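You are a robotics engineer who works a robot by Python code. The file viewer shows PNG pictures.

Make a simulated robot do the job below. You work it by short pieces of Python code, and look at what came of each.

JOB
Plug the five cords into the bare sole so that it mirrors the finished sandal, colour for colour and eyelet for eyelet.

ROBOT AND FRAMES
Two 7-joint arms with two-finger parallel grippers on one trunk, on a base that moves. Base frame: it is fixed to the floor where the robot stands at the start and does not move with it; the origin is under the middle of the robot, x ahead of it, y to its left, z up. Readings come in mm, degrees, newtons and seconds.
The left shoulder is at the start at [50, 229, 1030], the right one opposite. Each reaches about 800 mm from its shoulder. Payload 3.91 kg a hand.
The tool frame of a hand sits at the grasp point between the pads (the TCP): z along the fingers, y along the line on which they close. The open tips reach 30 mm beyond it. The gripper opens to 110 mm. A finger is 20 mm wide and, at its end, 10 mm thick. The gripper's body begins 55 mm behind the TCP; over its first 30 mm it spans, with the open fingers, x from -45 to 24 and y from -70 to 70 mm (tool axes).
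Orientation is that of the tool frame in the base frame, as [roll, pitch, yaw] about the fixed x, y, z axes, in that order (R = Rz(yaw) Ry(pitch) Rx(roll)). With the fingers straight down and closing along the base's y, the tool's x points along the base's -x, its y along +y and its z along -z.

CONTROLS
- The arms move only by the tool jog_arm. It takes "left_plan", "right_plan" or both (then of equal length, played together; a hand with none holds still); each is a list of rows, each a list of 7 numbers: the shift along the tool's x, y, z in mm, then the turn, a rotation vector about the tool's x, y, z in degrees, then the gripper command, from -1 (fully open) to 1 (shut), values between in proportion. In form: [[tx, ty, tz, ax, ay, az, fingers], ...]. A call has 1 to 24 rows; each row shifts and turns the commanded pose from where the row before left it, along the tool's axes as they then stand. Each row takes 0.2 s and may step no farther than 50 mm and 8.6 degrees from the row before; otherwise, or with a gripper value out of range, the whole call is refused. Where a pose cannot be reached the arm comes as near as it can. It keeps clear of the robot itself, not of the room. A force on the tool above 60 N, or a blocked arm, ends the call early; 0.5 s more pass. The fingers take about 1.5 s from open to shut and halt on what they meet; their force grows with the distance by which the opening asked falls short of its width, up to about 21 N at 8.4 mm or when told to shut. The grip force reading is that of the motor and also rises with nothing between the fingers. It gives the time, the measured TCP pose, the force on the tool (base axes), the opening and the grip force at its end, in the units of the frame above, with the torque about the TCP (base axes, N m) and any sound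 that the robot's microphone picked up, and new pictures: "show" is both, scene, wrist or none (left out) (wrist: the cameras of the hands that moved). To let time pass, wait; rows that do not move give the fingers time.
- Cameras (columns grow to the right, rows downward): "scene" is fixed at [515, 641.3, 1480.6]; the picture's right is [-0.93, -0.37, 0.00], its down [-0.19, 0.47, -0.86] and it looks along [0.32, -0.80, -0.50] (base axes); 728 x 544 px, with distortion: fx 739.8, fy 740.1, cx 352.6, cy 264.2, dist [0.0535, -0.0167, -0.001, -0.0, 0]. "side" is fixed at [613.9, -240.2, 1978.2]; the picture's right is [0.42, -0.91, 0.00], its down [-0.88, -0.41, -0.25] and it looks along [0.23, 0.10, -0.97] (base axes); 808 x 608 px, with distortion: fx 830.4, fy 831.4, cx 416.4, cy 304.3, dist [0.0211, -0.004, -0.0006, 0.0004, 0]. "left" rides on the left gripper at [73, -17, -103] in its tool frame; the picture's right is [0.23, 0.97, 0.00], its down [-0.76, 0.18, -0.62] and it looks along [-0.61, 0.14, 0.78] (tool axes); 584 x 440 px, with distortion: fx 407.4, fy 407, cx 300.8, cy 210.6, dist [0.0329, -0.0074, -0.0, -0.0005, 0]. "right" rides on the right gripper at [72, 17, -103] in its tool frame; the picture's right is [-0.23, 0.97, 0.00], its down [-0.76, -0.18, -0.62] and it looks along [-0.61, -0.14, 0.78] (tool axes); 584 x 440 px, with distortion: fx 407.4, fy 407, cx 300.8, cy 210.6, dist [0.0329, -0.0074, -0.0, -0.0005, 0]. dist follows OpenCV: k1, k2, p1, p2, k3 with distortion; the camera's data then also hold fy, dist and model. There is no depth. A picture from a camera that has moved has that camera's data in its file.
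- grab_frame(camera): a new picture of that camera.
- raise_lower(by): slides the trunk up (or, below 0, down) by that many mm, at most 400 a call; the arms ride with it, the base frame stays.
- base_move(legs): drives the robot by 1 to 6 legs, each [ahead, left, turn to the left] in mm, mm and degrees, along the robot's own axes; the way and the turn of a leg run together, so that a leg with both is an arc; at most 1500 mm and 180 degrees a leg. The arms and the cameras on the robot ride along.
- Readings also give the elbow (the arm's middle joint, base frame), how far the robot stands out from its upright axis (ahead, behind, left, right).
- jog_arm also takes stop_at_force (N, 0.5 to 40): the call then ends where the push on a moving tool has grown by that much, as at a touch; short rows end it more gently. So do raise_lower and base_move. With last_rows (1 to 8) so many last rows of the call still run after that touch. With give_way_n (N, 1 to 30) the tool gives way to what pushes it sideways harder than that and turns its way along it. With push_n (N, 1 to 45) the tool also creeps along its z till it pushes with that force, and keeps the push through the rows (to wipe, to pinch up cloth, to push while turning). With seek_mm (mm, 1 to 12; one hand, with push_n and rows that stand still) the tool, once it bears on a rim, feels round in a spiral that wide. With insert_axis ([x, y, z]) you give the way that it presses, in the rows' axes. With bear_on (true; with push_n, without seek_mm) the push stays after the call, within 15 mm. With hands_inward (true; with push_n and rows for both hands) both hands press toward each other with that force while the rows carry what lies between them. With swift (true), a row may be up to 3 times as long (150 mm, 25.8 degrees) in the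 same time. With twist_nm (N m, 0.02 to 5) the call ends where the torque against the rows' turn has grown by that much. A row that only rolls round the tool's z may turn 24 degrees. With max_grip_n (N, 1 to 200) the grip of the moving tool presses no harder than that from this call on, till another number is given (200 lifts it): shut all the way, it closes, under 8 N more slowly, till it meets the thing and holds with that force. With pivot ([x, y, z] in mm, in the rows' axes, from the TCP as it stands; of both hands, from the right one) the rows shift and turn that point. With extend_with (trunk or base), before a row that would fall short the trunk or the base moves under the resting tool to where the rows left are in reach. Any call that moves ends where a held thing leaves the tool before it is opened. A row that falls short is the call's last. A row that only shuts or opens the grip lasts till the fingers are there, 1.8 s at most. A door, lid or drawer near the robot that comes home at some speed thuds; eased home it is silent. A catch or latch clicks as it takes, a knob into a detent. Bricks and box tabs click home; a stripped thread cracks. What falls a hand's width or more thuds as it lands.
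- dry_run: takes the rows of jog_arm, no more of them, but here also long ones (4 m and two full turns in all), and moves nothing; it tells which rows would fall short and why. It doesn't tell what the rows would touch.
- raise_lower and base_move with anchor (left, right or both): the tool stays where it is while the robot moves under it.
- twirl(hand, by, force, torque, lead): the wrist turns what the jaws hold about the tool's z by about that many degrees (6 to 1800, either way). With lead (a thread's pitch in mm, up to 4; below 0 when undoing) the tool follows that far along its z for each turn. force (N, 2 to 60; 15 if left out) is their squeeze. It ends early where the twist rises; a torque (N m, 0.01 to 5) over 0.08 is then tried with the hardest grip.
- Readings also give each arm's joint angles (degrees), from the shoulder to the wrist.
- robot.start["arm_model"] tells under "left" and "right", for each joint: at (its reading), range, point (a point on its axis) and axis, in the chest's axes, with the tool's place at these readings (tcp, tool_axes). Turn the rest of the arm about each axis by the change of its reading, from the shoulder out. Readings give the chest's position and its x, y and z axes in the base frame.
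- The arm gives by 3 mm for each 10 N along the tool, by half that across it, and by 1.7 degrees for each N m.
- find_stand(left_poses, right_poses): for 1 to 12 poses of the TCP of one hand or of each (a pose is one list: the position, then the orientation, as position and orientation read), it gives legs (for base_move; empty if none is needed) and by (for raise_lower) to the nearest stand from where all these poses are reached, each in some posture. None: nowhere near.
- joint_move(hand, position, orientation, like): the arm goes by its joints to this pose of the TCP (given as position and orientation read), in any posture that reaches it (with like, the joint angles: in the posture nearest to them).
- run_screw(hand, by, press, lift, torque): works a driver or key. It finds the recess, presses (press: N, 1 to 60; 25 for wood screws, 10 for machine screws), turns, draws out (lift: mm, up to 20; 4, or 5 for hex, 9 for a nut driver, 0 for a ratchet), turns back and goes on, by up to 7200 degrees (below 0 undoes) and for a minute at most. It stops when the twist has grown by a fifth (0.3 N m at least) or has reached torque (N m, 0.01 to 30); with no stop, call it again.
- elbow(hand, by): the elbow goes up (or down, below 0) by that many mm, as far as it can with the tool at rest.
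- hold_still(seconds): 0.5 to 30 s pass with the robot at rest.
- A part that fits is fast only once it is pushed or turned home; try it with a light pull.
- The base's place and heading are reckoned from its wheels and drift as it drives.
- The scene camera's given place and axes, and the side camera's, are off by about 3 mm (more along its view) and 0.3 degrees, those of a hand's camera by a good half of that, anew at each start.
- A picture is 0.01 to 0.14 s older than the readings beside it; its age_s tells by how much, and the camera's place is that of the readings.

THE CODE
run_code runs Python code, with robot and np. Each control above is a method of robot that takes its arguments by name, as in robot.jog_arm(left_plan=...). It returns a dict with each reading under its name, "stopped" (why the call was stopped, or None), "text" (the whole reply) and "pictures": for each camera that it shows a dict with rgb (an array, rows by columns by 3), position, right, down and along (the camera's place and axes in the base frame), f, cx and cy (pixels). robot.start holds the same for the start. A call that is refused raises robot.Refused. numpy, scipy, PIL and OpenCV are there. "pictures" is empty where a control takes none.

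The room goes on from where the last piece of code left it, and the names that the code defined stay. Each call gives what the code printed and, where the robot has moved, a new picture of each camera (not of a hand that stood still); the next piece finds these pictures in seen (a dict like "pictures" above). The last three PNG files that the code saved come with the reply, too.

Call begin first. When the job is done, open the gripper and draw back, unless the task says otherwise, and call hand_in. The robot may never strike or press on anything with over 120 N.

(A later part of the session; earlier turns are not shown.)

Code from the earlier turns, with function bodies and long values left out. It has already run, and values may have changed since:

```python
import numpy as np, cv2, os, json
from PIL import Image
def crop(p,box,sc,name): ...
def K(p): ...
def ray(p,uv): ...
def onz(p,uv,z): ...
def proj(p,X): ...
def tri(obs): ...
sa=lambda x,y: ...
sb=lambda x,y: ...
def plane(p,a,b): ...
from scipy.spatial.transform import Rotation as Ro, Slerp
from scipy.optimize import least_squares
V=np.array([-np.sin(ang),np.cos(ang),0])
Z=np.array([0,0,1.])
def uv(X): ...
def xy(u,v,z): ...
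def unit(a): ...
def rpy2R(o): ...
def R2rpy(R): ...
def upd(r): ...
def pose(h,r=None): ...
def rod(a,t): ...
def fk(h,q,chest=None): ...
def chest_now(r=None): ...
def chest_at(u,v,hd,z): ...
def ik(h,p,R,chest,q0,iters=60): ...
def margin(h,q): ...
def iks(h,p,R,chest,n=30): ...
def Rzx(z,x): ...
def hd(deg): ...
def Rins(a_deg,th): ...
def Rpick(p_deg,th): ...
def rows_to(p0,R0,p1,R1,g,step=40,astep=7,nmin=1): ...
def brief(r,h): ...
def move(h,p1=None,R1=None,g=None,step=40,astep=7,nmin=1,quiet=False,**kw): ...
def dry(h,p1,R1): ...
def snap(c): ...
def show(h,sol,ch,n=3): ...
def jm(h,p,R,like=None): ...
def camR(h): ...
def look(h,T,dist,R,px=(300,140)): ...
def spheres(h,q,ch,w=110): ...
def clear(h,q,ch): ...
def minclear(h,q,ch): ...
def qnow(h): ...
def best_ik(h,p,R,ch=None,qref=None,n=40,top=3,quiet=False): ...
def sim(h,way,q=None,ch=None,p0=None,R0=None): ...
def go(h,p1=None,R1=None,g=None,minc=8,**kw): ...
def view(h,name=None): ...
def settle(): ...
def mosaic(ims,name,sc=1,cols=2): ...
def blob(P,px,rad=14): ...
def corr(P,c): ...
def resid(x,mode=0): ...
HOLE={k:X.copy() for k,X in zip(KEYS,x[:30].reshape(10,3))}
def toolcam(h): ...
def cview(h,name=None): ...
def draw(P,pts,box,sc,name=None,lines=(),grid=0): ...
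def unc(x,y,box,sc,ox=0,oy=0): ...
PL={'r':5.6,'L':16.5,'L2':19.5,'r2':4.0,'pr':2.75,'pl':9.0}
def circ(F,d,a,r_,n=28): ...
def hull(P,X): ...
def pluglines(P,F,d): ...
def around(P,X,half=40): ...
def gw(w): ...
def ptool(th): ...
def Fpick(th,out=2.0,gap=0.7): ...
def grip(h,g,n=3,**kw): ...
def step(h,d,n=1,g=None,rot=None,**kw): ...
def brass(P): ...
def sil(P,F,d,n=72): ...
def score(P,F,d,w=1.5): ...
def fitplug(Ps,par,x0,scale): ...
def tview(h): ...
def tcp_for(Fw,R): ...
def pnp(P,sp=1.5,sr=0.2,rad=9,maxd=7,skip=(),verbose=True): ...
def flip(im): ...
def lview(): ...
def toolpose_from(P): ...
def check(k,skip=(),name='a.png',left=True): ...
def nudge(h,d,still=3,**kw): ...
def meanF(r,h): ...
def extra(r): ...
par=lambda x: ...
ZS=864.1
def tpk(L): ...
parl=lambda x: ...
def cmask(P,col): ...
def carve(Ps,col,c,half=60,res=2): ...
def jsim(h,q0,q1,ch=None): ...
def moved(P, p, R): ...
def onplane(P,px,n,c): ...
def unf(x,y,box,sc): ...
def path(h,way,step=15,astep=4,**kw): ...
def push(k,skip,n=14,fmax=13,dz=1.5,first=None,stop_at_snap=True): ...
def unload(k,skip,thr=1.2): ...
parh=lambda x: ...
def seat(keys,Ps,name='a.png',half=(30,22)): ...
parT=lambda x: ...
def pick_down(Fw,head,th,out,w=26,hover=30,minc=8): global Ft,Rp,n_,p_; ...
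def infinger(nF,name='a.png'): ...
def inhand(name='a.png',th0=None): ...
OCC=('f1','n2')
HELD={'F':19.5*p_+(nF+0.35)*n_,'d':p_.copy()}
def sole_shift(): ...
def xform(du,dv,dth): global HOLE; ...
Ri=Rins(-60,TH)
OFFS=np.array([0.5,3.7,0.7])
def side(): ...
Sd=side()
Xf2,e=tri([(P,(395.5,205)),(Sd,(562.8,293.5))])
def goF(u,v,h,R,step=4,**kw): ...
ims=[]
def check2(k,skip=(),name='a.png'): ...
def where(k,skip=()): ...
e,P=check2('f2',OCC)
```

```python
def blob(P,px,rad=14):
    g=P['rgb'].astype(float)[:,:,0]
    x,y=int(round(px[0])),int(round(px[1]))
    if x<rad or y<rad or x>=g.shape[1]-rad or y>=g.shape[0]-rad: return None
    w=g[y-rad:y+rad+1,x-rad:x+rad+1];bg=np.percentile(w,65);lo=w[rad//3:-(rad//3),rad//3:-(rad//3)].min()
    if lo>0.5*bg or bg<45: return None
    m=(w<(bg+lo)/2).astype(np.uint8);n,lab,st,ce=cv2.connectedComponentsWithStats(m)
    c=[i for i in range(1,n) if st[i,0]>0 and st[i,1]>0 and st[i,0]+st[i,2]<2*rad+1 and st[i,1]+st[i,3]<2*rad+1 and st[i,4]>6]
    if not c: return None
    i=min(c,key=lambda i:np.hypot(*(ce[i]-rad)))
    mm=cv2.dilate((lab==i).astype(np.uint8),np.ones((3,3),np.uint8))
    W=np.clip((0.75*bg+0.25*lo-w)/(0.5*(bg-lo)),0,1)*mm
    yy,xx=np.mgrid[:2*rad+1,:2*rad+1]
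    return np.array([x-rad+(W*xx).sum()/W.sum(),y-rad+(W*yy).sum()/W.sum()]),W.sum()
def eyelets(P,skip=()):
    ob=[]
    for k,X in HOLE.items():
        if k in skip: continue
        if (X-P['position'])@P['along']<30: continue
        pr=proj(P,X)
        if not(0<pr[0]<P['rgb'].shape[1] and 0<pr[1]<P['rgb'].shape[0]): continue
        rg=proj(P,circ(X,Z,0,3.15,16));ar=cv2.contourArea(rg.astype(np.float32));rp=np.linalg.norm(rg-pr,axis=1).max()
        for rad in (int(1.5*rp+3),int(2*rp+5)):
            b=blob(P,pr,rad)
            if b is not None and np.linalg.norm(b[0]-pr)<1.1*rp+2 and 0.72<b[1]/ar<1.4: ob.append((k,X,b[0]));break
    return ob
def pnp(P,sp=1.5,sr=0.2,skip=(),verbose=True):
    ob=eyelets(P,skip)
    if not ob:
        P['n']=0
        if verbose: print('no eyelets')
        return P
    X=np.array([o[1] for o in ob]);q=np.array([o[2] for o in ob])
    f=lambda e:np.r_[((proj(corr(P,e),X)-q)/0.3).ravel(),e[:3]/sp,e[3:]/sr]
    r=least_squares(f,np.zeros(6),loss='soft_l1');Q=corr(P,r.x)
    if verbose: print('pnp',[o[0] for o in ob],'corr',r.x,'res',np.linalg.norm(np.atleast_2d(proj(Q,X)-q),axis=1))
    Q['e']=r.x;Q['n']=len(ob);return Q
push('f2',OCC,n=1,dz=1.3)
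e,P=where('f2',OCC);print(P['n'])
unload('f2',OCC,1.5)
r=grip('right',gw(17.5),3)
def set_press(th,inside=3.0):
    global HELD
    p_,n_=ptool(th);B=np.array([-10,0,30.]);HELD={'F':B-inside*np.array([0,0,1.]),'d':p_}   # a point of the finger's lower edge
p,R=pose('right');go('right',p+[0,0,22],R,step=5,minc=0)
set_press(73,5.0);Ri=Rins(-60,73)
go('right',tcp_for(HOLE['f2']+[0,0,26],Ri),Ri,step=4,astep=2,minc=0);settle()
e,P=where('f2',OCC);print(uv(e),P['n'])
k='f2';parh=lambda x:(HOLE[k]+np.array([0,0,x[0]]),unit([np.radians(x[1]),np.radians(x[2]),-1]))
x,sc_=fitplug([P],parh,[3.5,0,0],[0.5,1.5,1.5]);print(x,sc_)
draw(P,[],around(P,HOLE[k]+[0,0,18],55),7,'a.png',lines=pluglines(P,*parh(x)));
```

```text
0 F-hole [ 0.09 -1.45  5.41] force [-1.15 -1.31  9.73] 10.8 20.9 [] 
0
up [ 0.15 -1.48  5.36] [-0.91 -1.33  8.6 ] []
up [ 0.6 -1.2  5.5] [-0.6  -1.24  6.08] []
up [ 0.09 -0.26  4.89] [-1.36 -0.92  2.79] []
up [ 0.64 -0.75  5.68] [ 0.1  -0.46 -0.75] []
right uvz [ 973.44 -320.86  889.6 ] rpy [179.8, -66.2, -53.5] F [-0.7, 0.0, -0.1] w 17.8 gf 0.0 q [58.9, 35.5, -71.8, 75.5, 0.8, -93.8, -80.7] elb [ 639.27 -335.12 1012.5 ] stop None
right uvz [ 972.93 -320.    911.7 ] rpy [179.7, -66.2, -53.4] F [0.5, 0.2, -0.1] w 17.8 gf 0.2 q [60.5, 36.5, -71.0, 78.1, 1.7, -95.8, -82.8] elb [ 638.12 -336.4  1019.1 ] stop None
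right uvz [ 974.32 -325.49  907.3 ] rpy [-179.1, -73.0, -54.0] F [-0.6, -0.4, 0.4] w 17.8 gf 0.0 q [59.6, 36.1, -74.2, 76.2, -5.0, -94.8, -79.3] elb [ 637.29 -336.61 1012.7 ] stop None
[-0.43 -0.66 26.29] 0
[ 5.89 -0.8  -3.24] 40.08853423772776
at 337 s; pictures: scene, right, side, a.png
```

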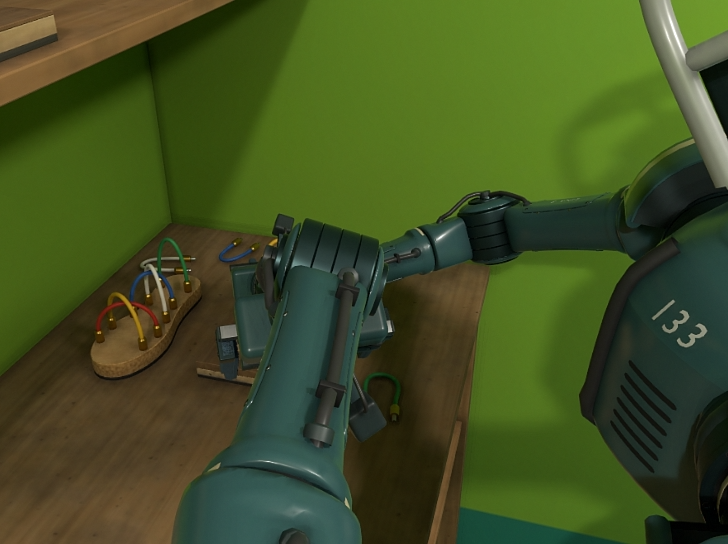

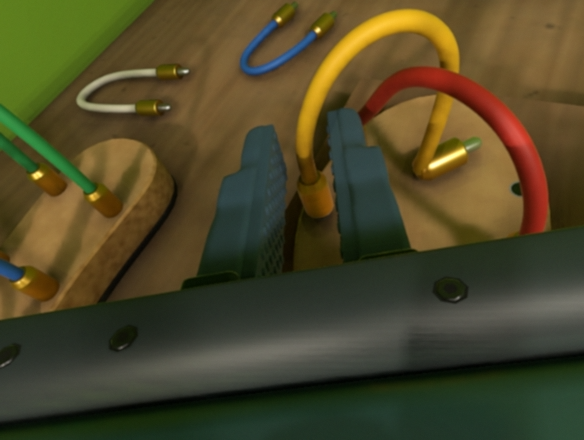

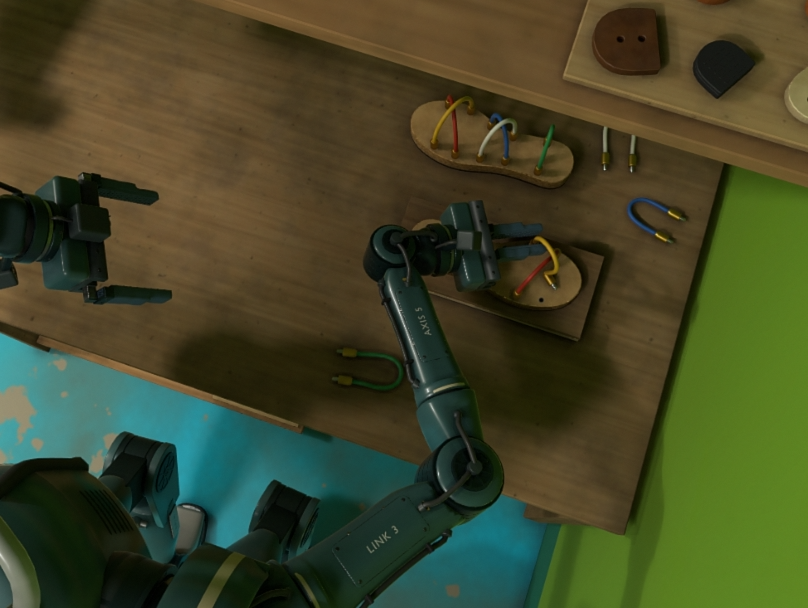

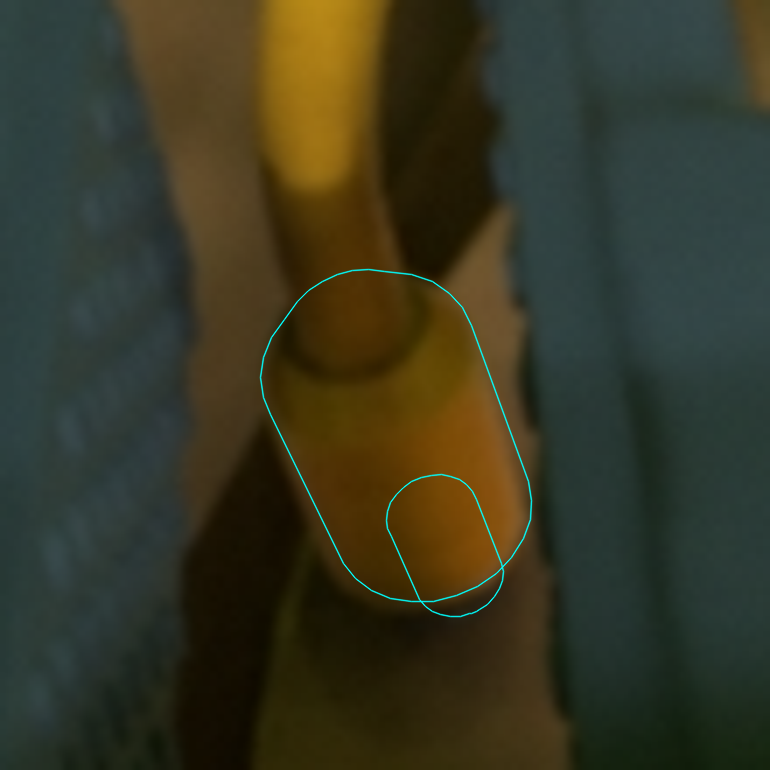

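```python
r=grip('right',gw(2.5),4)
got=push('f2',OCC,n=16,fmax=18)
e,P=where('f2',OCC);draw(P,[],around(P,HOLE['f2']+[0,0,18],55),7,'a.png',lines=pluglines(P,HOLE['f2'],-Z));
```

```text
right uvz [ 974.43 -325.4   907.6 ] rpy [-179.2, -72.9, -54.1] F [1.6, 0.1, -0.5] w 5.5 gf 7.4 q [59.6, 36.0, -74.1, 76.1, -4.9, -94.9, -79.4] elb [ 637.36 -336.92 1012.7 ] stop None
0 F-hole [-0.35  0.02 24.45] force [ 0.63 -0.44  1.82] 5.5 7.1 [] 
1 F-hole [ 0.22 -0.13 25.04] force [ 0.49 -0.69  3.68] 5.5 6.8 [] 
2 F-hole [ 0.35 -0.76 24.72] force [ 0.15 -0.17  5.66] 5.5 7.9 [] 
3 F-hole [-0.29  1.25 23.35] force [ 0.25 -0.43  8.52] 5.5 7.8 [] 
4 F-hole [ 0.24 -0.76 24.21] force [-0.   -0.64 10.15] 5.5 7.5 [] 
5 F-hole [ 0.45 -0.34 23.83] force [ 0.2  -0.29 11.51] 5.5 7.8 [] 
6 F-hole [ 0.25  0.2  23.23] force [-0.02 -0.52 13.16] 5.5 7.4 [] 
7 F-hole [-0.37  1.16 19.62] force [ 0.4  -0.25  9.9 ] 5.5 7.1 ['heard: snap']
at 346 s; pictures: scene, right, side, a.png
```

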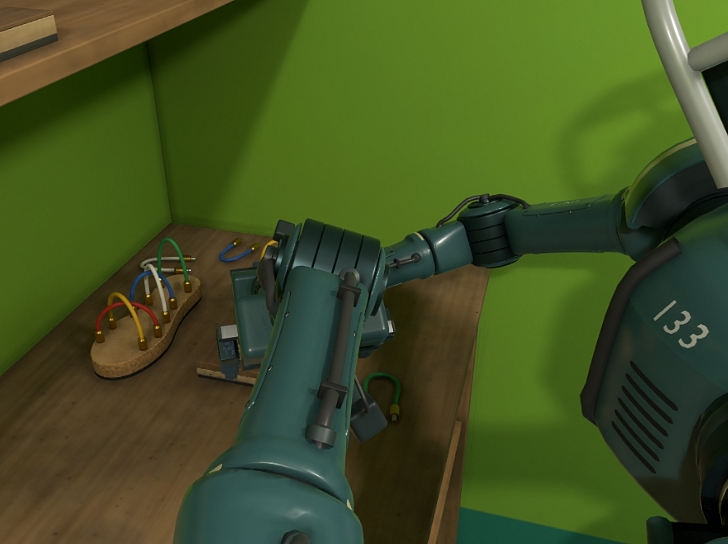

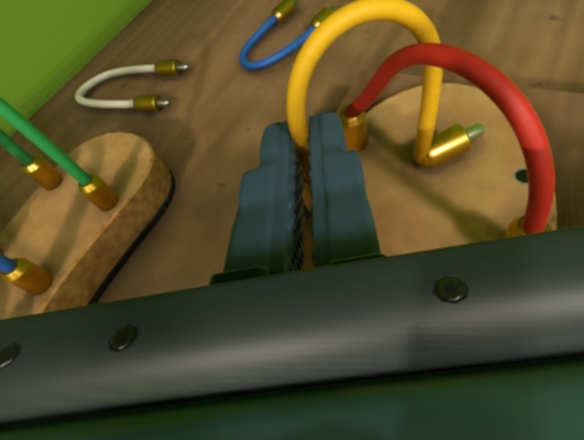

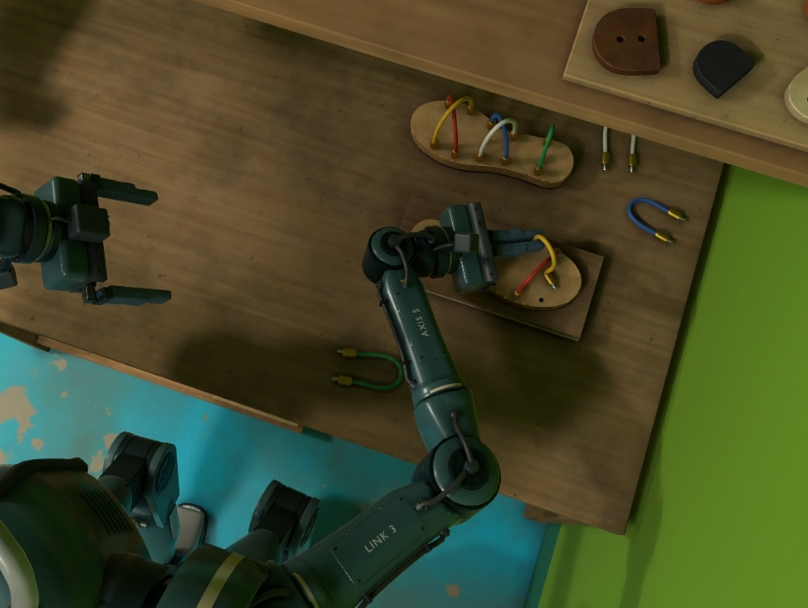

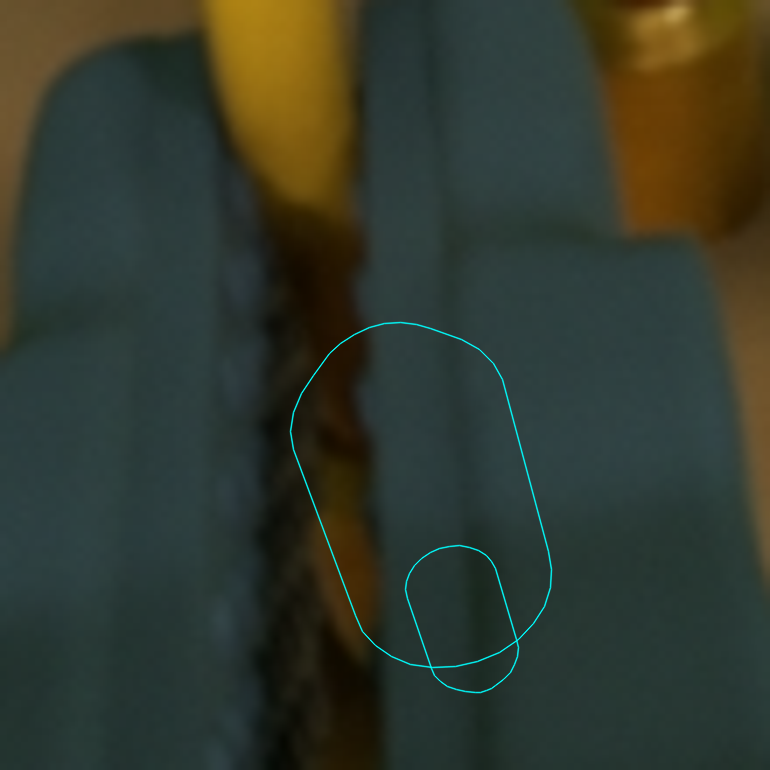

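```python
def finish(k,pull=True,w=18):
    push(k,OCC,n=1,stop_at_snap=False)
    for i in range(12):
        r=nudge('right',[0,0,2.0]);F=meanF(r,'right');print(round(F[2],1),extra(r) or '',end=' ')
        if F[2]<(-1.5 if pull else 1.0) or extra(r): break
    print()
    grip('right',gw(w),3)
finish('f2');OCC=('f1','n2','f2')
p,R=pose('right');go('right',p-30*hd(-60)+[0,0,6],R,step=8,minc=0);p,R=pose('right');go('right',p+[0,0,95],R)
T0=xy(945,-385,872);RV=[]
for R,d in [(Rins(-60,35),270),(Rins(-10,25),270),(Rins(10,58),260)]:
    go('right',look('right',T0,d,R,px=(300,100)),R,g=gw(90));settle();RV.append(pnp(cview('right'),sp=0.6,sr=0.12,skip=OCC))
mosaic([draw(P,[],around(P,T0+[0,0,20],85),4) for P in RV],'a.png')
```

```text
0 F-hole [-0.06  0.67 19.75] force [ 1.4  -1.04 12.2 ] 5.5 7.3 [] 
9.9  8.3  5.1  2.4  0.2  0.0  -0.3  -0.2  -2.5  
right uvz [ 974.82 -325.45  913.6 ] rpy [-179.4, -72.8, -54.2] F [-0.3, 0.0, 0.2] w 18.5 gf 0.1 q [59.9, 36.2, -73.6, 76.8, -4.7, -95.5, -80.1] elb [ 639.3  -338.45 1016.2 ] stop None
right uvz [ 958.37 -298.51  918.  ] rpy [-179.4, -72.8, -54.1] F [0.0, -0.5, 0.6] w 18.5 gf 0.1 q [60.2, 35.6, -75.3, 81.8, -4.2, -101.2, -79.1] elb [ 640.29 -333.23 1014.8 ] stop None
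right uvz [ 959.1 -299.2 1014.6] rpy [-179.5, -72.7, -53.8] F [0.0, 0.9, 1.2] w 18.5 gf 0.1 q [68.1, 38.5, -71.1, 89.2, -0.3, -107.1, -89.1] elb [ 648.8  -349.59 1052.4 ] stop None
right uvz [ 910.   -336.98 1005.8 ] rpy [180.0, -35.1, -53.7] F [-0.3, -0.4, -0.8] w 89.8 gf 0.0 q [65.0, 48.0, -50.2, 92.4, 35.9, -109.7, -97.9] elb [ 612.12 -389.7  1063.7 ] stop None
pnp ['f3', 'f4', 'n1', 'n3'] corr [-0.16 -0.61  3.67  0.14 -0.01  0.32] res [0.58 0.38 0.15 0.65]
right uvz [ 912.32 -386.46 1018.  ] rpy [-179.8, -25.2, -3.7] F [0.5, -1.3, -0.3] w 89.8 gf 0.0 q [63.2, 61.8, -43.0, 86.8, 64.6, -88.7, -155.3] elb [ 555.48 -434.58 1082.9 ] stop None
pnp ['f3', 'f4', 'f5', 'n1', 'n3'] corr [ 0.01 -0.67  2.09  0.06  0.05  0.57] res [0.81 0.39 0.04 0.54 1.01]
right uvz [ 846.71 -410.19  967.7 ] rpy [179.7, -57.9, 17.1] F [0.2, 0.8, -0.8] w 89.8 gf 0.1 q [29.6, 97.5, -48.8, 107.2, 84.8, -12.2, -173.5] elb [ 408.65 -478.54 1173.1 ] stop None
pnp ['f3', 'f4', 'f5', 'n1', 'n4', 'n5'] corr [ 0.04 -0.38  2.98 -0.42  0.1   0.64] res [1.89 0.96 0.51 0.43 1.66 2.85]
at 365 s; pictures: scene, right, side, a.png
```

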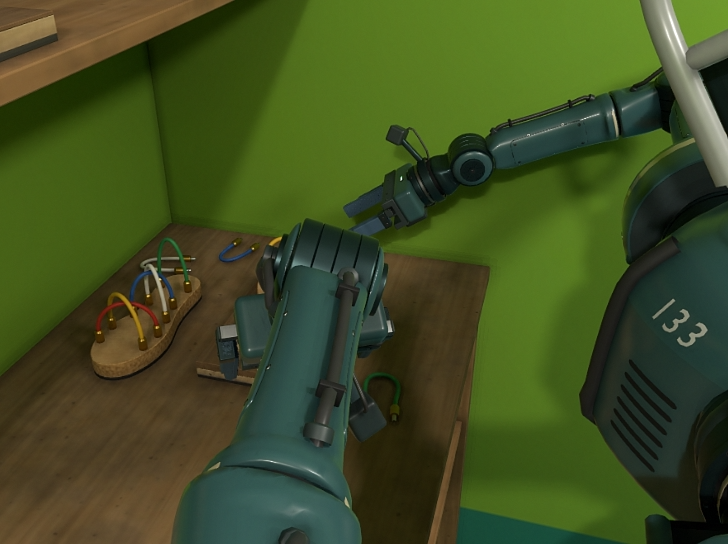

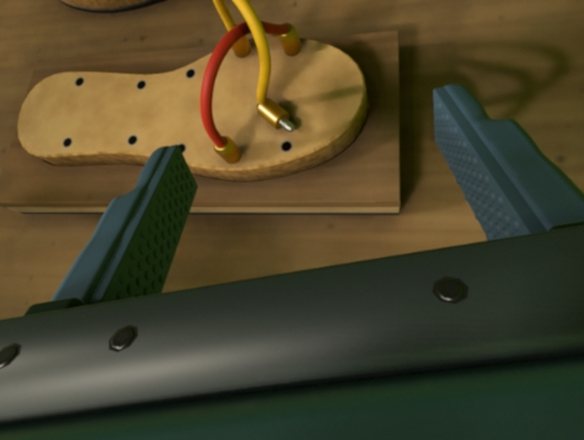

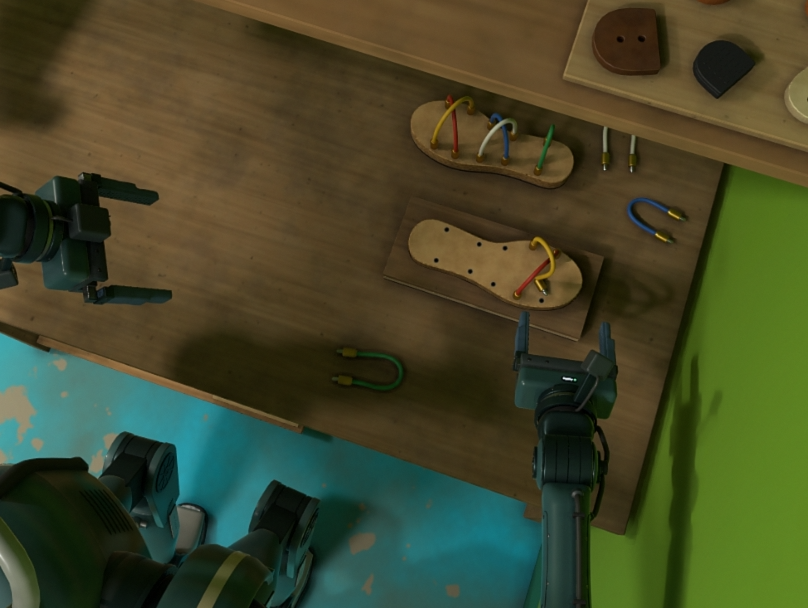

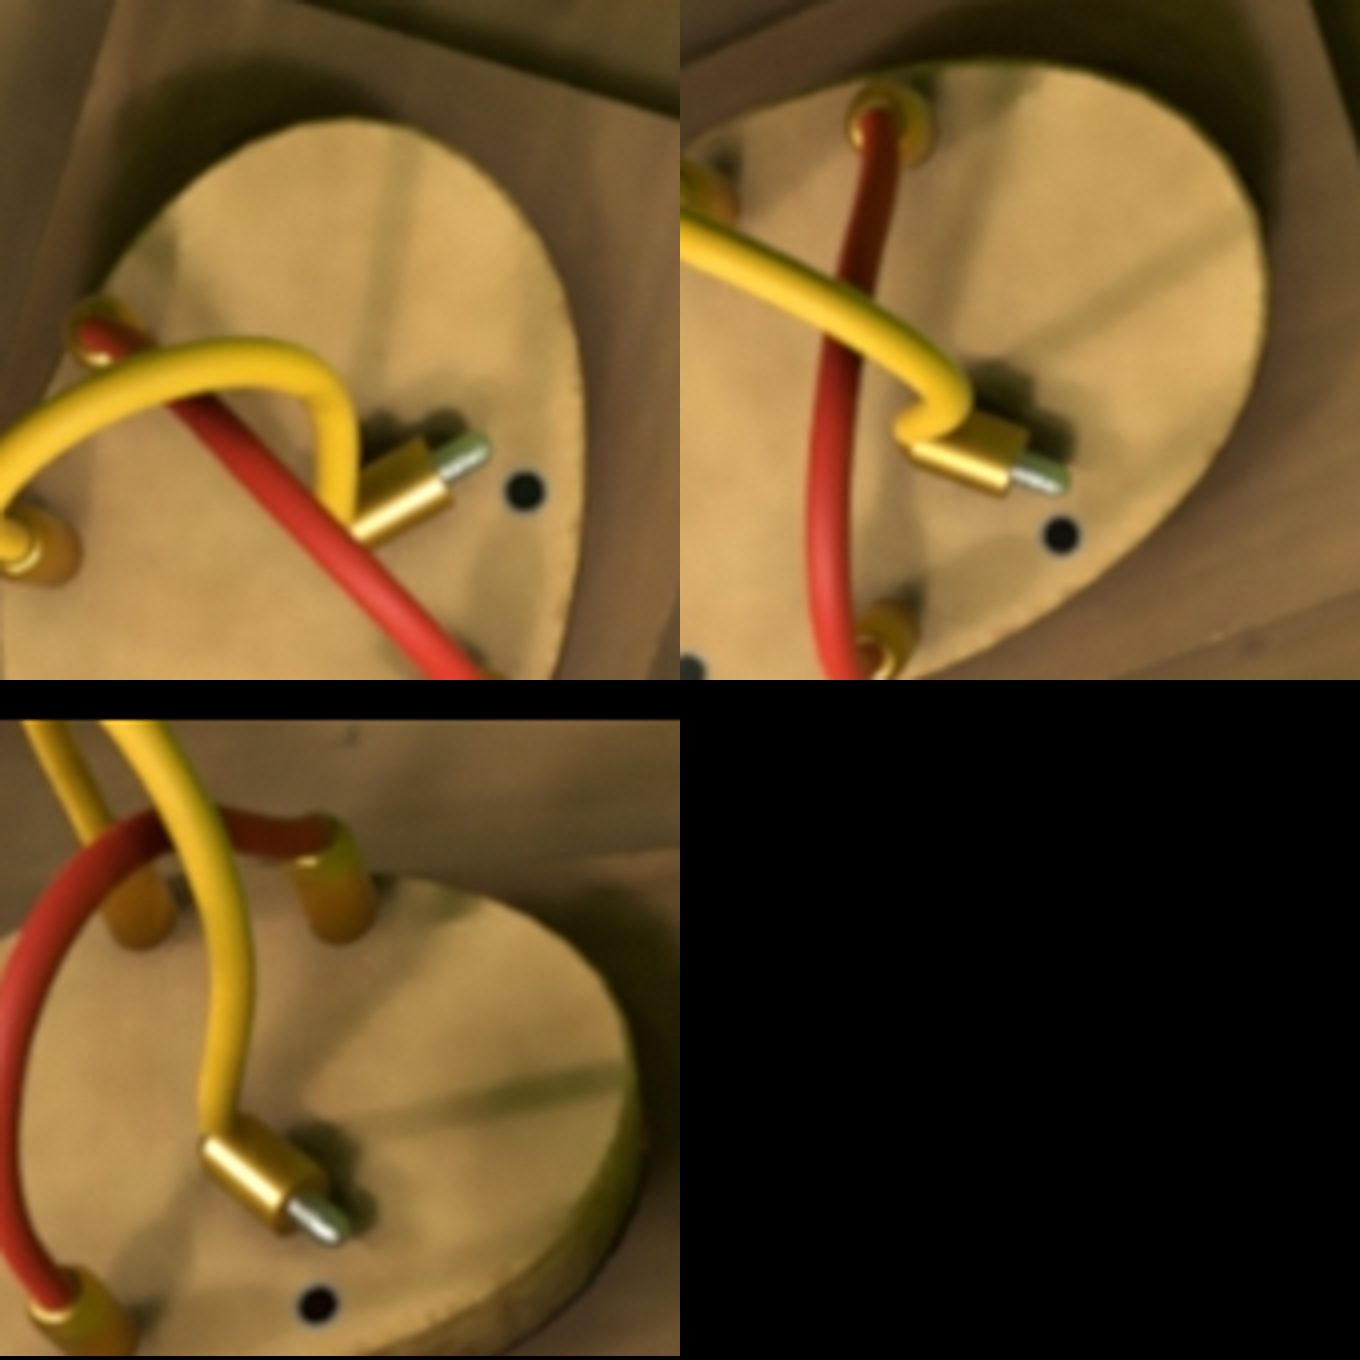

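```python
sole_shift()
def uncorr(P):
    if 'e' not in P: return P
    e=P['e'];Rn=np.stack([P['right'],P['down'],P['along']],1);Rc=Rn@Ro.from_rotvec(np.radians(e[3:])).as_matrix().T
    Q=dict(P);Q['position']=P['position']-Rc@e[:3];Q['right'],Q['down'],Q['along']=Rc.T;Q.pop('e');return Q
def reloc(Ps,apply=True):
    obs=[eyelets(P,OCC) for P in Ps];Ps=[uncorr(P) for P in Ps];c=np.mean(list(HOLE.values()),0)
    def f(x):
        Rz=rod(Z,np.radians(x[2]));out=[x[:3]/[5,5,2],[x[3]/0.5]]
        for i,(P,ob) in enumerate(zip(Ps,obs)):
            e=x[4+6*i:10+6*i];out+=[e/[0.5,0.5,0.5,0.08,0.08,0.08]]
            if ob:
                X=(np.array([o[1] for o in ob])-c)@Rz.T+c+xy(x[0],x[1],x[3]);out.append(((proj(corr(P,e),X)-np.array([o[2] for o in ob]))/0.25).ravel())
        return np.concatenate(out)
    r=least_squares(f,np.zeros(4+6*len(Ps)),loss='soft_l1');print('sole du,dv,dth,dz',r.x[:4],'cost %.1f'%r.cost,[[o[0] for o in ob] for ob in obs]);print(r.x[4:].reshape(-1,6))
    if apply: xform(*r.x[:3])
    return r.x
reloc(RV,False)
P=uncorr(RV[2]);draw(P,[proj(P,X) for X in HOLE.values()]+[o[2] for o in eyelets(RV[2],OCC)],(40,20,380,190),4.3,'a.png');
```

```text
f3 [0.67 0.48]; f4 [0.28 0.73]; f5 [0.14 0.74]; n1 [-0.1   0.24]; n3 [-0.55  0.56]; n4 [-0.7   0.46]; n5 [-0.92  0.54]; 
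sole du,dv,dth,dz [-1.31  0.54  0.59  3.6 ] cost 59.3 [['f3', 'f4', 'n1', 'n3'], ['f3', 'f4', 'f5', 'n1', 'n3'], ['f3', 'f4', 'f5', 'n1', 'n4', 'n5']]
[[ 0.09 -0.2   0.4   0.03  0.04 -0.03]
 [ 0.05  0.17  0.04 -0.04  0.    0.01]
 [-0.11 -0.12  0.26 -0.18 -0.    0.04]]
at 365 s; pictures: a.png
```

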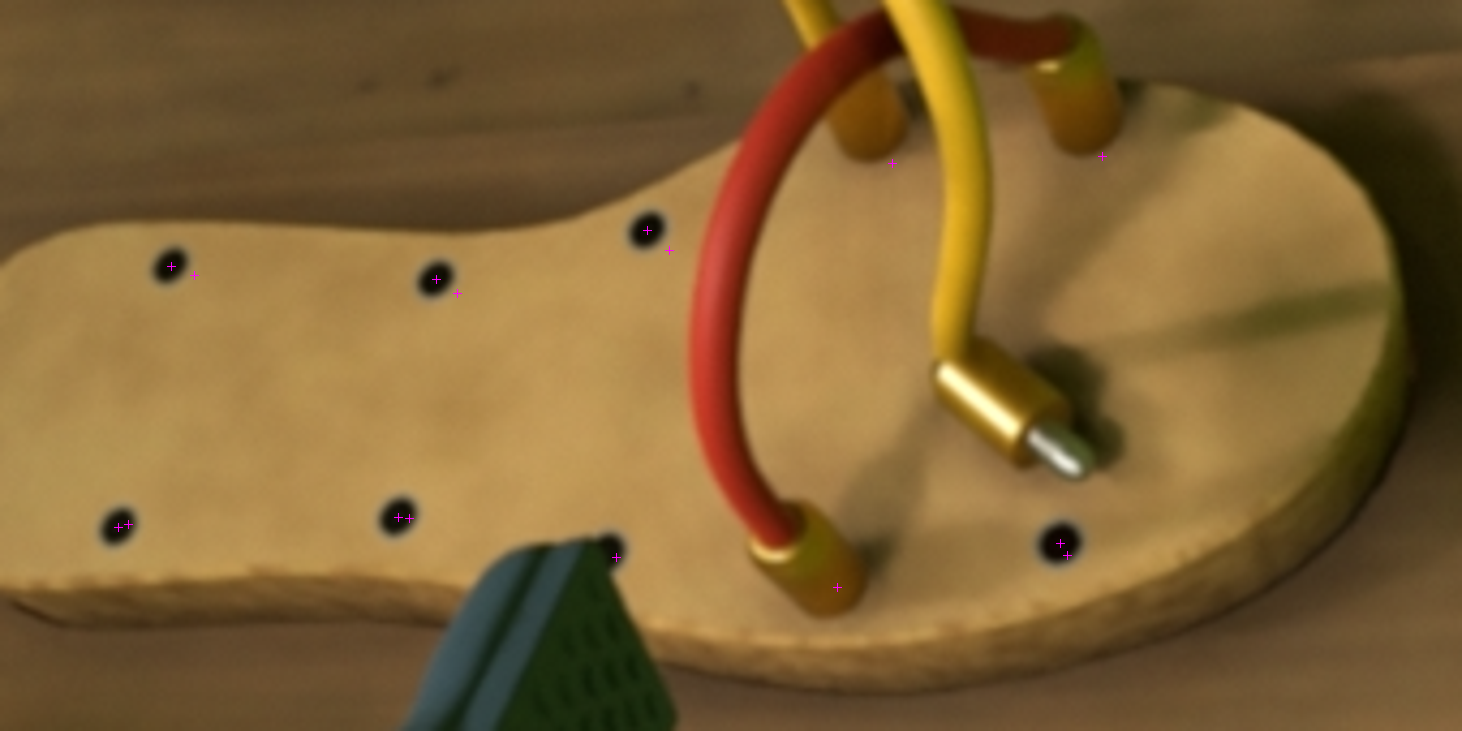

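```python
def reloc6(Ps,apply=False,obs=None):
    global HOLE
    obs=obs or [eyelets(P,OCC) for P in Ps];Ps=[uncorr(P) for P in Ps];c=np.mean(list(HOLE.values()),0)
    def tr(x,X): return (X-c)@Ro.from_rotvec(np.radians(xy(x[3],x[4],x[5]))).as_matrix().T+c+xy(*x[:3])
    def f(x):
        out=[x[:6]/5]
        for i,(P,ob) in enumerate(zip(Ps,obs)):
            e=x[6+6*i:12+6*i];out+=[e/[0.5,0.5,0.5,0.08,0.08,0.08]]
            if ob: out.append(((proj(corr(P,e),tr(x,np.array([o[1] for o in ob])))-np.array([o[2] for o in ob]))/0.25).ravel())
        return np.concatenate(out)
    r=least_squares(f,np.zeros(6+6*len(Ps)),loss='soft_l1');print('sole shift uvz',r.x[:3],'rot about u,v,z',r.x[3:6],'cost %.1f'%r.cost,[len(o) for o in obs])
    print({k:round(float(tr(r.x,X[None])[0,2]-ZS),1) for k,X in HOLE.items()})
    if apply: HOLE={k:tr(r.x,X[None])[0] for k,X in HOLE.items()}
    return r.x
reloc6(RV)
go('left',xy(880,-80,990),Rpick(-85,42));settle()
Ql=cview('left');Image.fromarray(flip(draw(Ql,[],(150,0,450,200),4.5))).save('a.png')
```

```text
sole shift uvz [-1.    0.58  3.91] rot about u,v,z [-1.08 -3.71  0.49] cost 1.8 [4, 5, 6]
{'f1': 7.6, 'f2': 7.1, 'f3': 5.6, 'f4': 4.5, 'f5': 4.0, 'n1': 3.2, 'n2': 2.3, 'n3': 2.1, 'n4': 1.9, 'n5': 1.0}
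left uvz [878.57 -78.46 989.  ] rpy [-179.6, 48.1, 101.9] F [0.1, 0.3, 0.7] w 110.2 gf 0.0 q [86.0, 10.5, -89.4, 75.1, 107.6, -44.6, -28.9] elb [ 721.18  326.36 1123.1 ] stop None
at 368 s; pictures: scene, left, side, a.png
```

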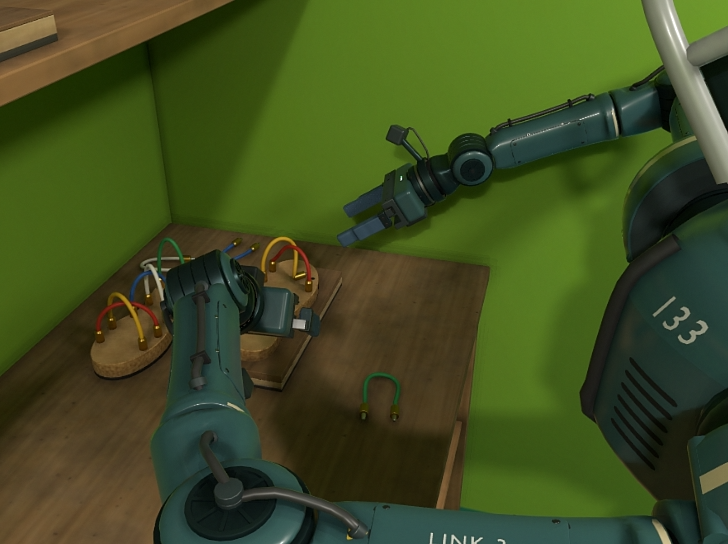

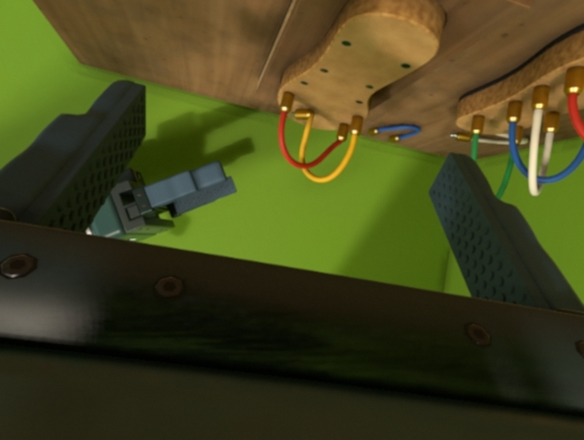

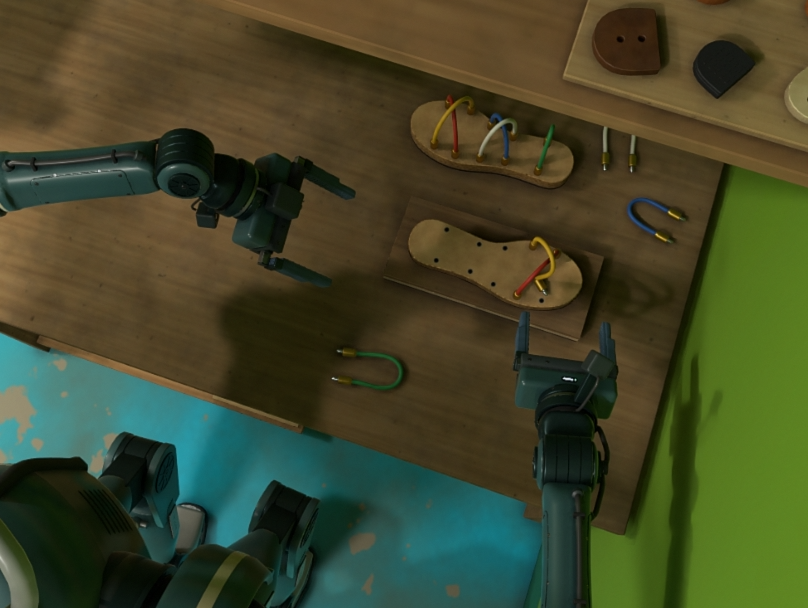

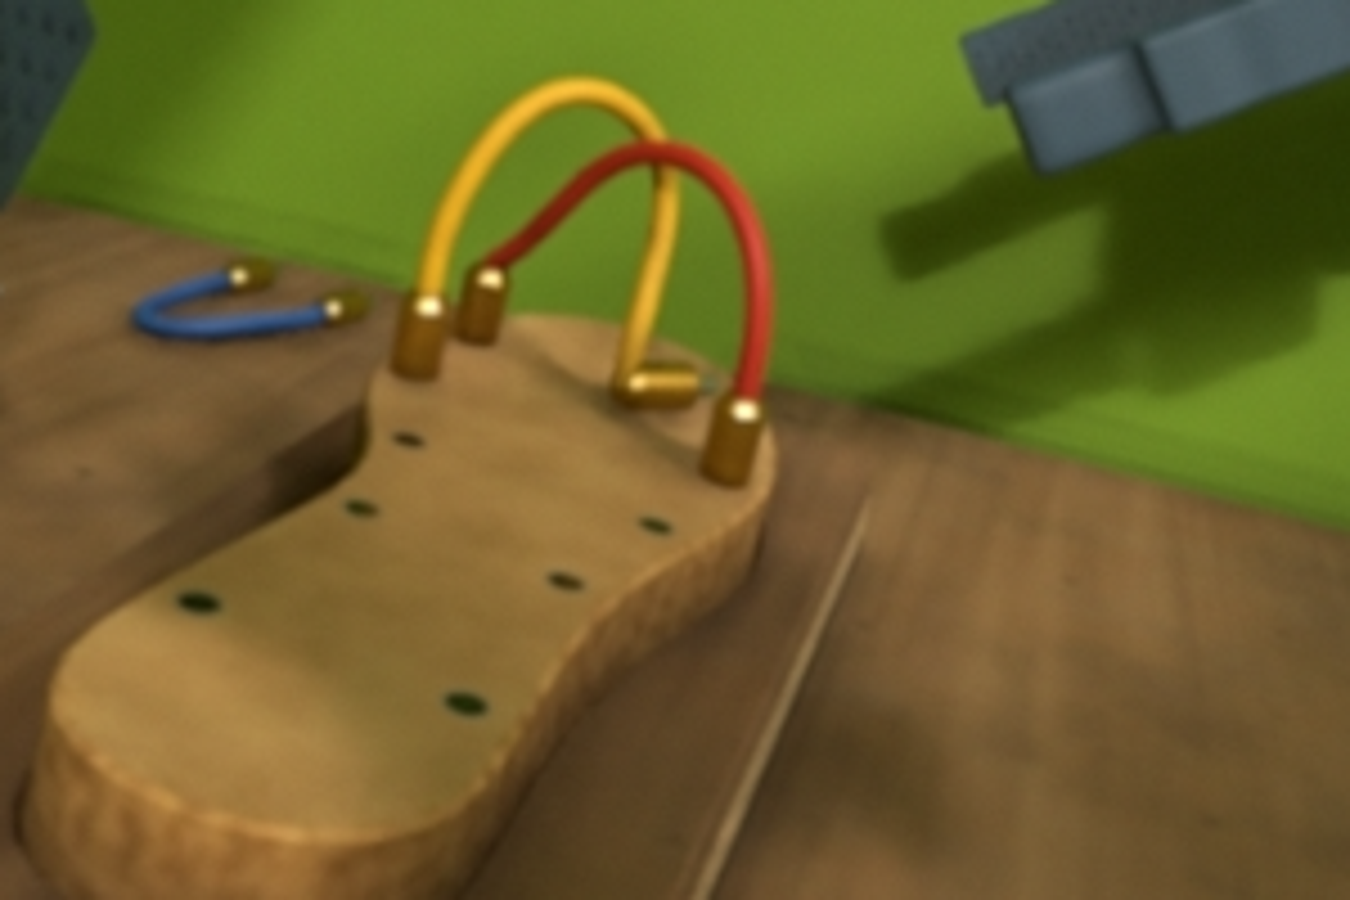

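```python
go('left',xy(790,60,1070),Rpick(-75,50))
Rpr=Rins(-60,25);HELD={'F':np.array([-10.,0,30]),'d':ptool(25)[0]}
go('right',tcp_for(xy(900,-320,1010),Rins(-30,45)),Rins(-30,45),g=1.0)
go('right',tcp_for(xy(955,-300,ZS+110),Rpr),Rpr)
go('right',tcp_for(xy(958,-314,ZS+12),Rpr),Rpr,step=12);settle()
def press_sole(n=18,fmax=11):
    for i in range(n):
        r=nudge('right',[0,0,-1.5]);F=meanF(r,'right');p,R=pose('right')
        print(i,'tip z %.1f'%((p+R@HELD['F'])[2]-ZS),'force',uv(F),extra(r),r['stopped'] or '')
        if F[2]>fmax or r['stopped']: break
press_sole()
```

```text
left uvz [ 795.04   59.48 1072.5 ] rpy [179.9, 39.9, 111.6] F [0.8, 0.6, -0.4] w 110.2 gf 0.0 q [105.0, 37.7, -93.6, 112.6, 102.8, -50.5, 0.2] elb [ 664.89  460.39 1208.7 ] stop None
right uvz [ 887.73 -312.5  1040.  ] rpy [179.8, -44.9, -23.7] F [-0.5, -1.1, -0.1] w 0.0 gf 15.6 q [56.1, 58.3, -41.5, 113.1, 37.1, -96.8, -116.8] elb [ 562.07 -426.17 1058.9 ] stop None
right uvz [ 953.29 -296.22 1003.7 ] rpy [-180.0, -24.9, -53.5] F [0.3, 0.0, 0.6] w 0.0 gf 16.3 q [67.9, 34.9, -44.3, 75.8, 35.2, -111.2, -103.8] elb [ 659.77 -335.44 1056.4 ] stop None
right uvz [ 957.41 -312.19  906.8 ] rpy [180.0, -25.1, -53.4] F [-0.1, 0.3, 0.1] w 0.0 gf 15.6 q [58.6, 36.0, -45.8, 72.8, 32.9, -99.1, -102.5] elb [ 641.17 -342.28 1018.9 ] stop None
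0 tip z 11.6 force [ 0.19 -0.01 -0.02] [] 
1 tip z 9.7 force [-0.13  0.1  -0.05] [] 
2 tip z 9.8 force [ 0.11 -0.01  0.02] [] 
3 tip z 6.5 force [0.04 0.2  0.23] [] 
4 tip z 5.1 force [-0.05  0.25 -0.29] [] 
5 tip z 3.7 force [-0.01  0.27 -0.04] [] 
6 tip z 0.9 force [ 0.27  0.14 -0.43] [] 
7 tip z -0.6 force [ 0.08 -0.11  0.09] [] 
8 tip z -0.6 force [ 0.03 -0.17  2.02] [] 
9 tip z -0.6 force [-2.27  0.71  4.37] [] 
10 tip z -0.7 force [-3.25  0.34  7.66] [] 
11 tip z -0.7 force [-1.76  0.47  8.75] [] 
12 tip z -0.7 force [-2.43 -0.49 11.51] []
at 387 s; pictures: scene, right, left, side
```

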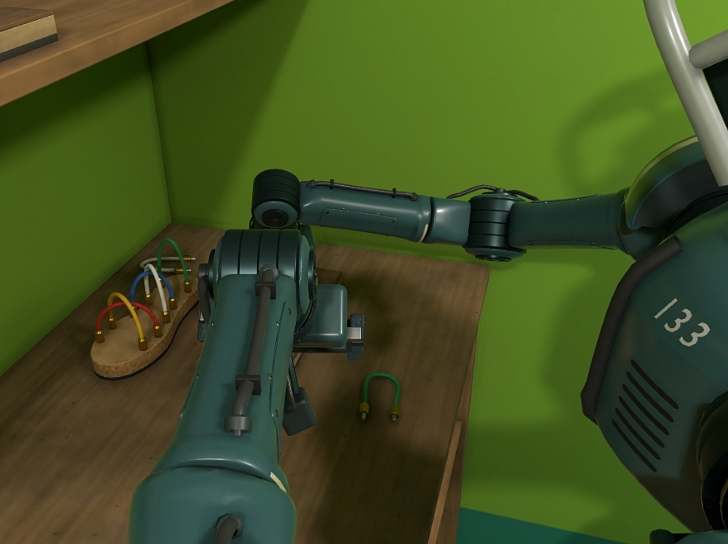

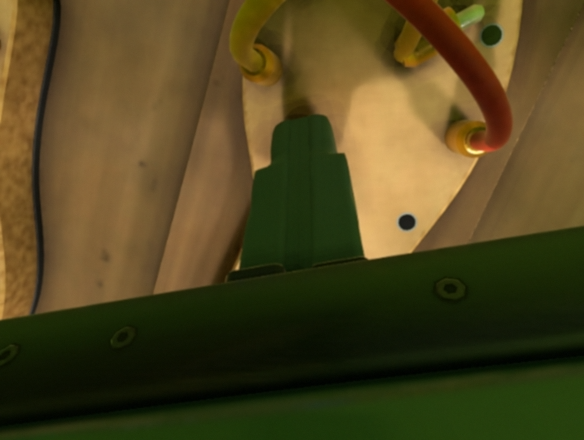

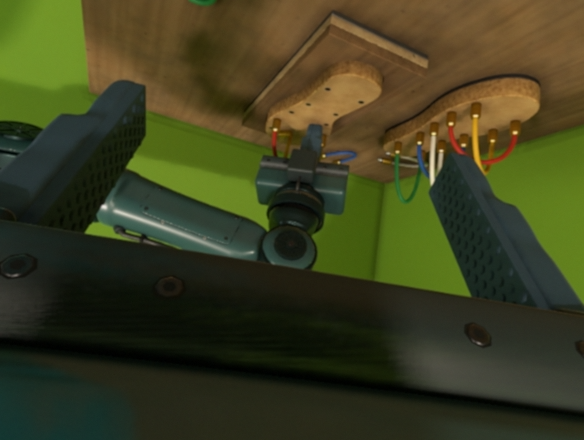

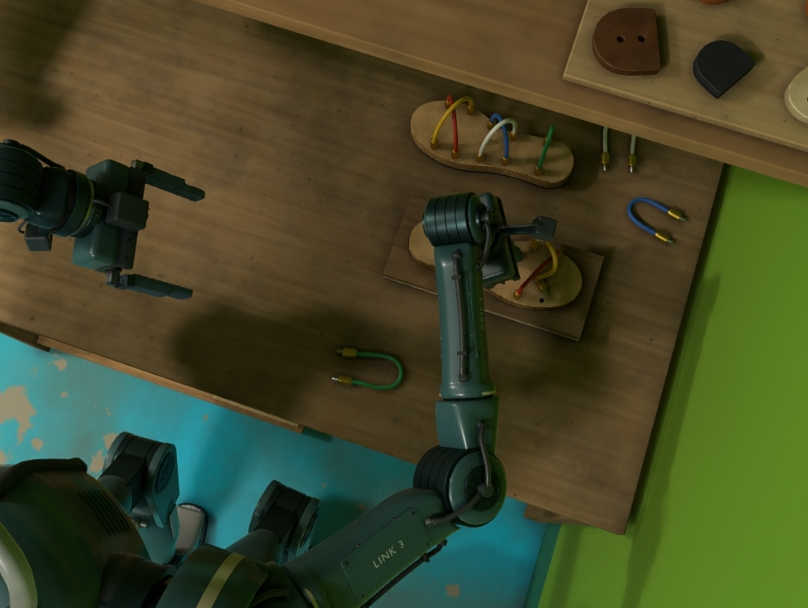

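```python
r=step('right',[0,0,10],4);p,R=pose('right');go('right',p+[0,0,105],R)
RV=[]
for R,d in [(Rins(-60,35),270),(Rins(-10,25),270),(Rins(0,55),260)]:
    go('right',look('right',T0+15*V,d,R,px=(300,100)),R,g=gw(100));settle();RV.append(cview('right'))
xs=reloc6(RV)
reloc(RV,True)
RV=[pnp(P,sp=0.6,sr=0.1,skip=OCC) for P in RV]
parl=lambda x:(xy(x[0],x[1],x[3]),hd(x[2]))
best=None
for h0 in (-150,-130):
    x,sc_=fitplug(RV,parl,[931,-379,h0,ZS+6],[2,2,5,0.5]);print(x,sc_)
    if best is None or sc_>best[1]: best=(x,sc_)
LY=best[0]
mosaic([draw(P,[],around(P,T0+[0,0,20],85),4,lines=pluglines(P,*parl(LY))) for P in RV],'a.png')
```

```text
right uvz [ 957.75 -312.73  898.6 ] rpy [-179.9, -25.0, -53.5] F [-0.1, 0.2, 1.2] w 0.0 gf 15.5 q [57.7, 35.9, -46.0, 72.4, 32.7, -97.9, -102.2] elb [ 637.05 -340.5  1016.4 ] stop None
right uvz [ 957.66 -313.53 1004.  ] rpy [-179.9, -25.0, -53.5] F [-0.5, 0.3, 0.2] w 0.0 gf 15.5 q [68.4, 36.0, -44.2, 73.9, 35.3, -109.5, -106.0] elb [ 654.78 -340.31 1058.8 ] stop None
right uvz [ 909.96 -324.09 1008.9 ] rpy [-180.0, -35.2, -53.6] F [0.2, -0.2, -0.2] w 78.9 gf 0.4 q [62.2, 44.5, -45.1, 93.2, 31.5, -113.0, -99.7] elb [ 620.17 -374.71 1048.6 ] stop None
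right uvz [ 911.72 -371.4  1017.9 ] rpy [179.8, -25.2, -3.4] F [-0.6, -0.2, 0.3] w 100.1 gf 0.1 q [59.5, 58.7, -37.6, 88.9, 60.7, -92.0, -154.0] elb [ 565.   -425.19 1068.4 ] stop None
right uvz [ 848.87 -375.31  972.8 ] rpy [-179.6, -54.9, 6.1] F [-1.0, -0.2, 0.1] w 100.1 gf 0.1 q [22.1, 93.9, -36.5, 116.7, 44.1, -30.2, -126.5] elb [ 423.5  -477.21 1159.  ] stop None
sole shift uvz [0.53 0.01 0.33] rot about u,v,z [0.02 0.   0.44] cost 3.1 [5, 5, 6]
{'f1': 0.3, 'f2': 0.3, 'f3': 0.3, 'f4': 0.4, 'f5': 0.4, 'n1': 0.3, 'n2': 0.3, 'n3': 0.4, 'n4': 0.4, 'n5': 0.4}
sole du,dv,dth,dz [0.52 0.01 0.44 0.19] cost 3.3 [['f3', 'f4', 'n1', 'n3', 'n4'], ['f3', 'f4', 'f5', 'n1', 'n3'], ['f3', 'f4', 'f5', 'n1', 'n3', 'n5']]
[[-0.24  0.12 -0.24 -0.01 -0.04  0.02]
 [-0.04 -0.27  0.64  0.02  0.03  0.01]
 [ 0.25  0.29 -0.13 -0.03  0.01 -0.02]]
pnp ['f3', 'f4', 'n1', 'n3', 'n4'] corr [-0.22  0.11 -0.13 -0.01 -0.03  0.02] res [0.07 0.06 0.16 0.08 0.08]
pnp ['f3', 'f4', 'f5', 'n1', 'n3'] corr [-0.05 -0.29  0.76  0.03  0.03  0.01] res [0.06 0.04 0.18 0.13 0.16]
pnp ['f3', 'f4', 'f5', 'n1', 'n3', 'n5'] corr [ 0.25  0.3  -0.02 -0.04  0.02 -0.02] res [0.01 0.04 0.14 0.11 0.17 0.03]
[ 932.22 -377.25 -150.46  870.84] 15.062721367963283
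[ 930.82 -374.12 -135.07  869.46] 59.174314226577316
at 396 s; pictures: scene, right, side, a.png
```

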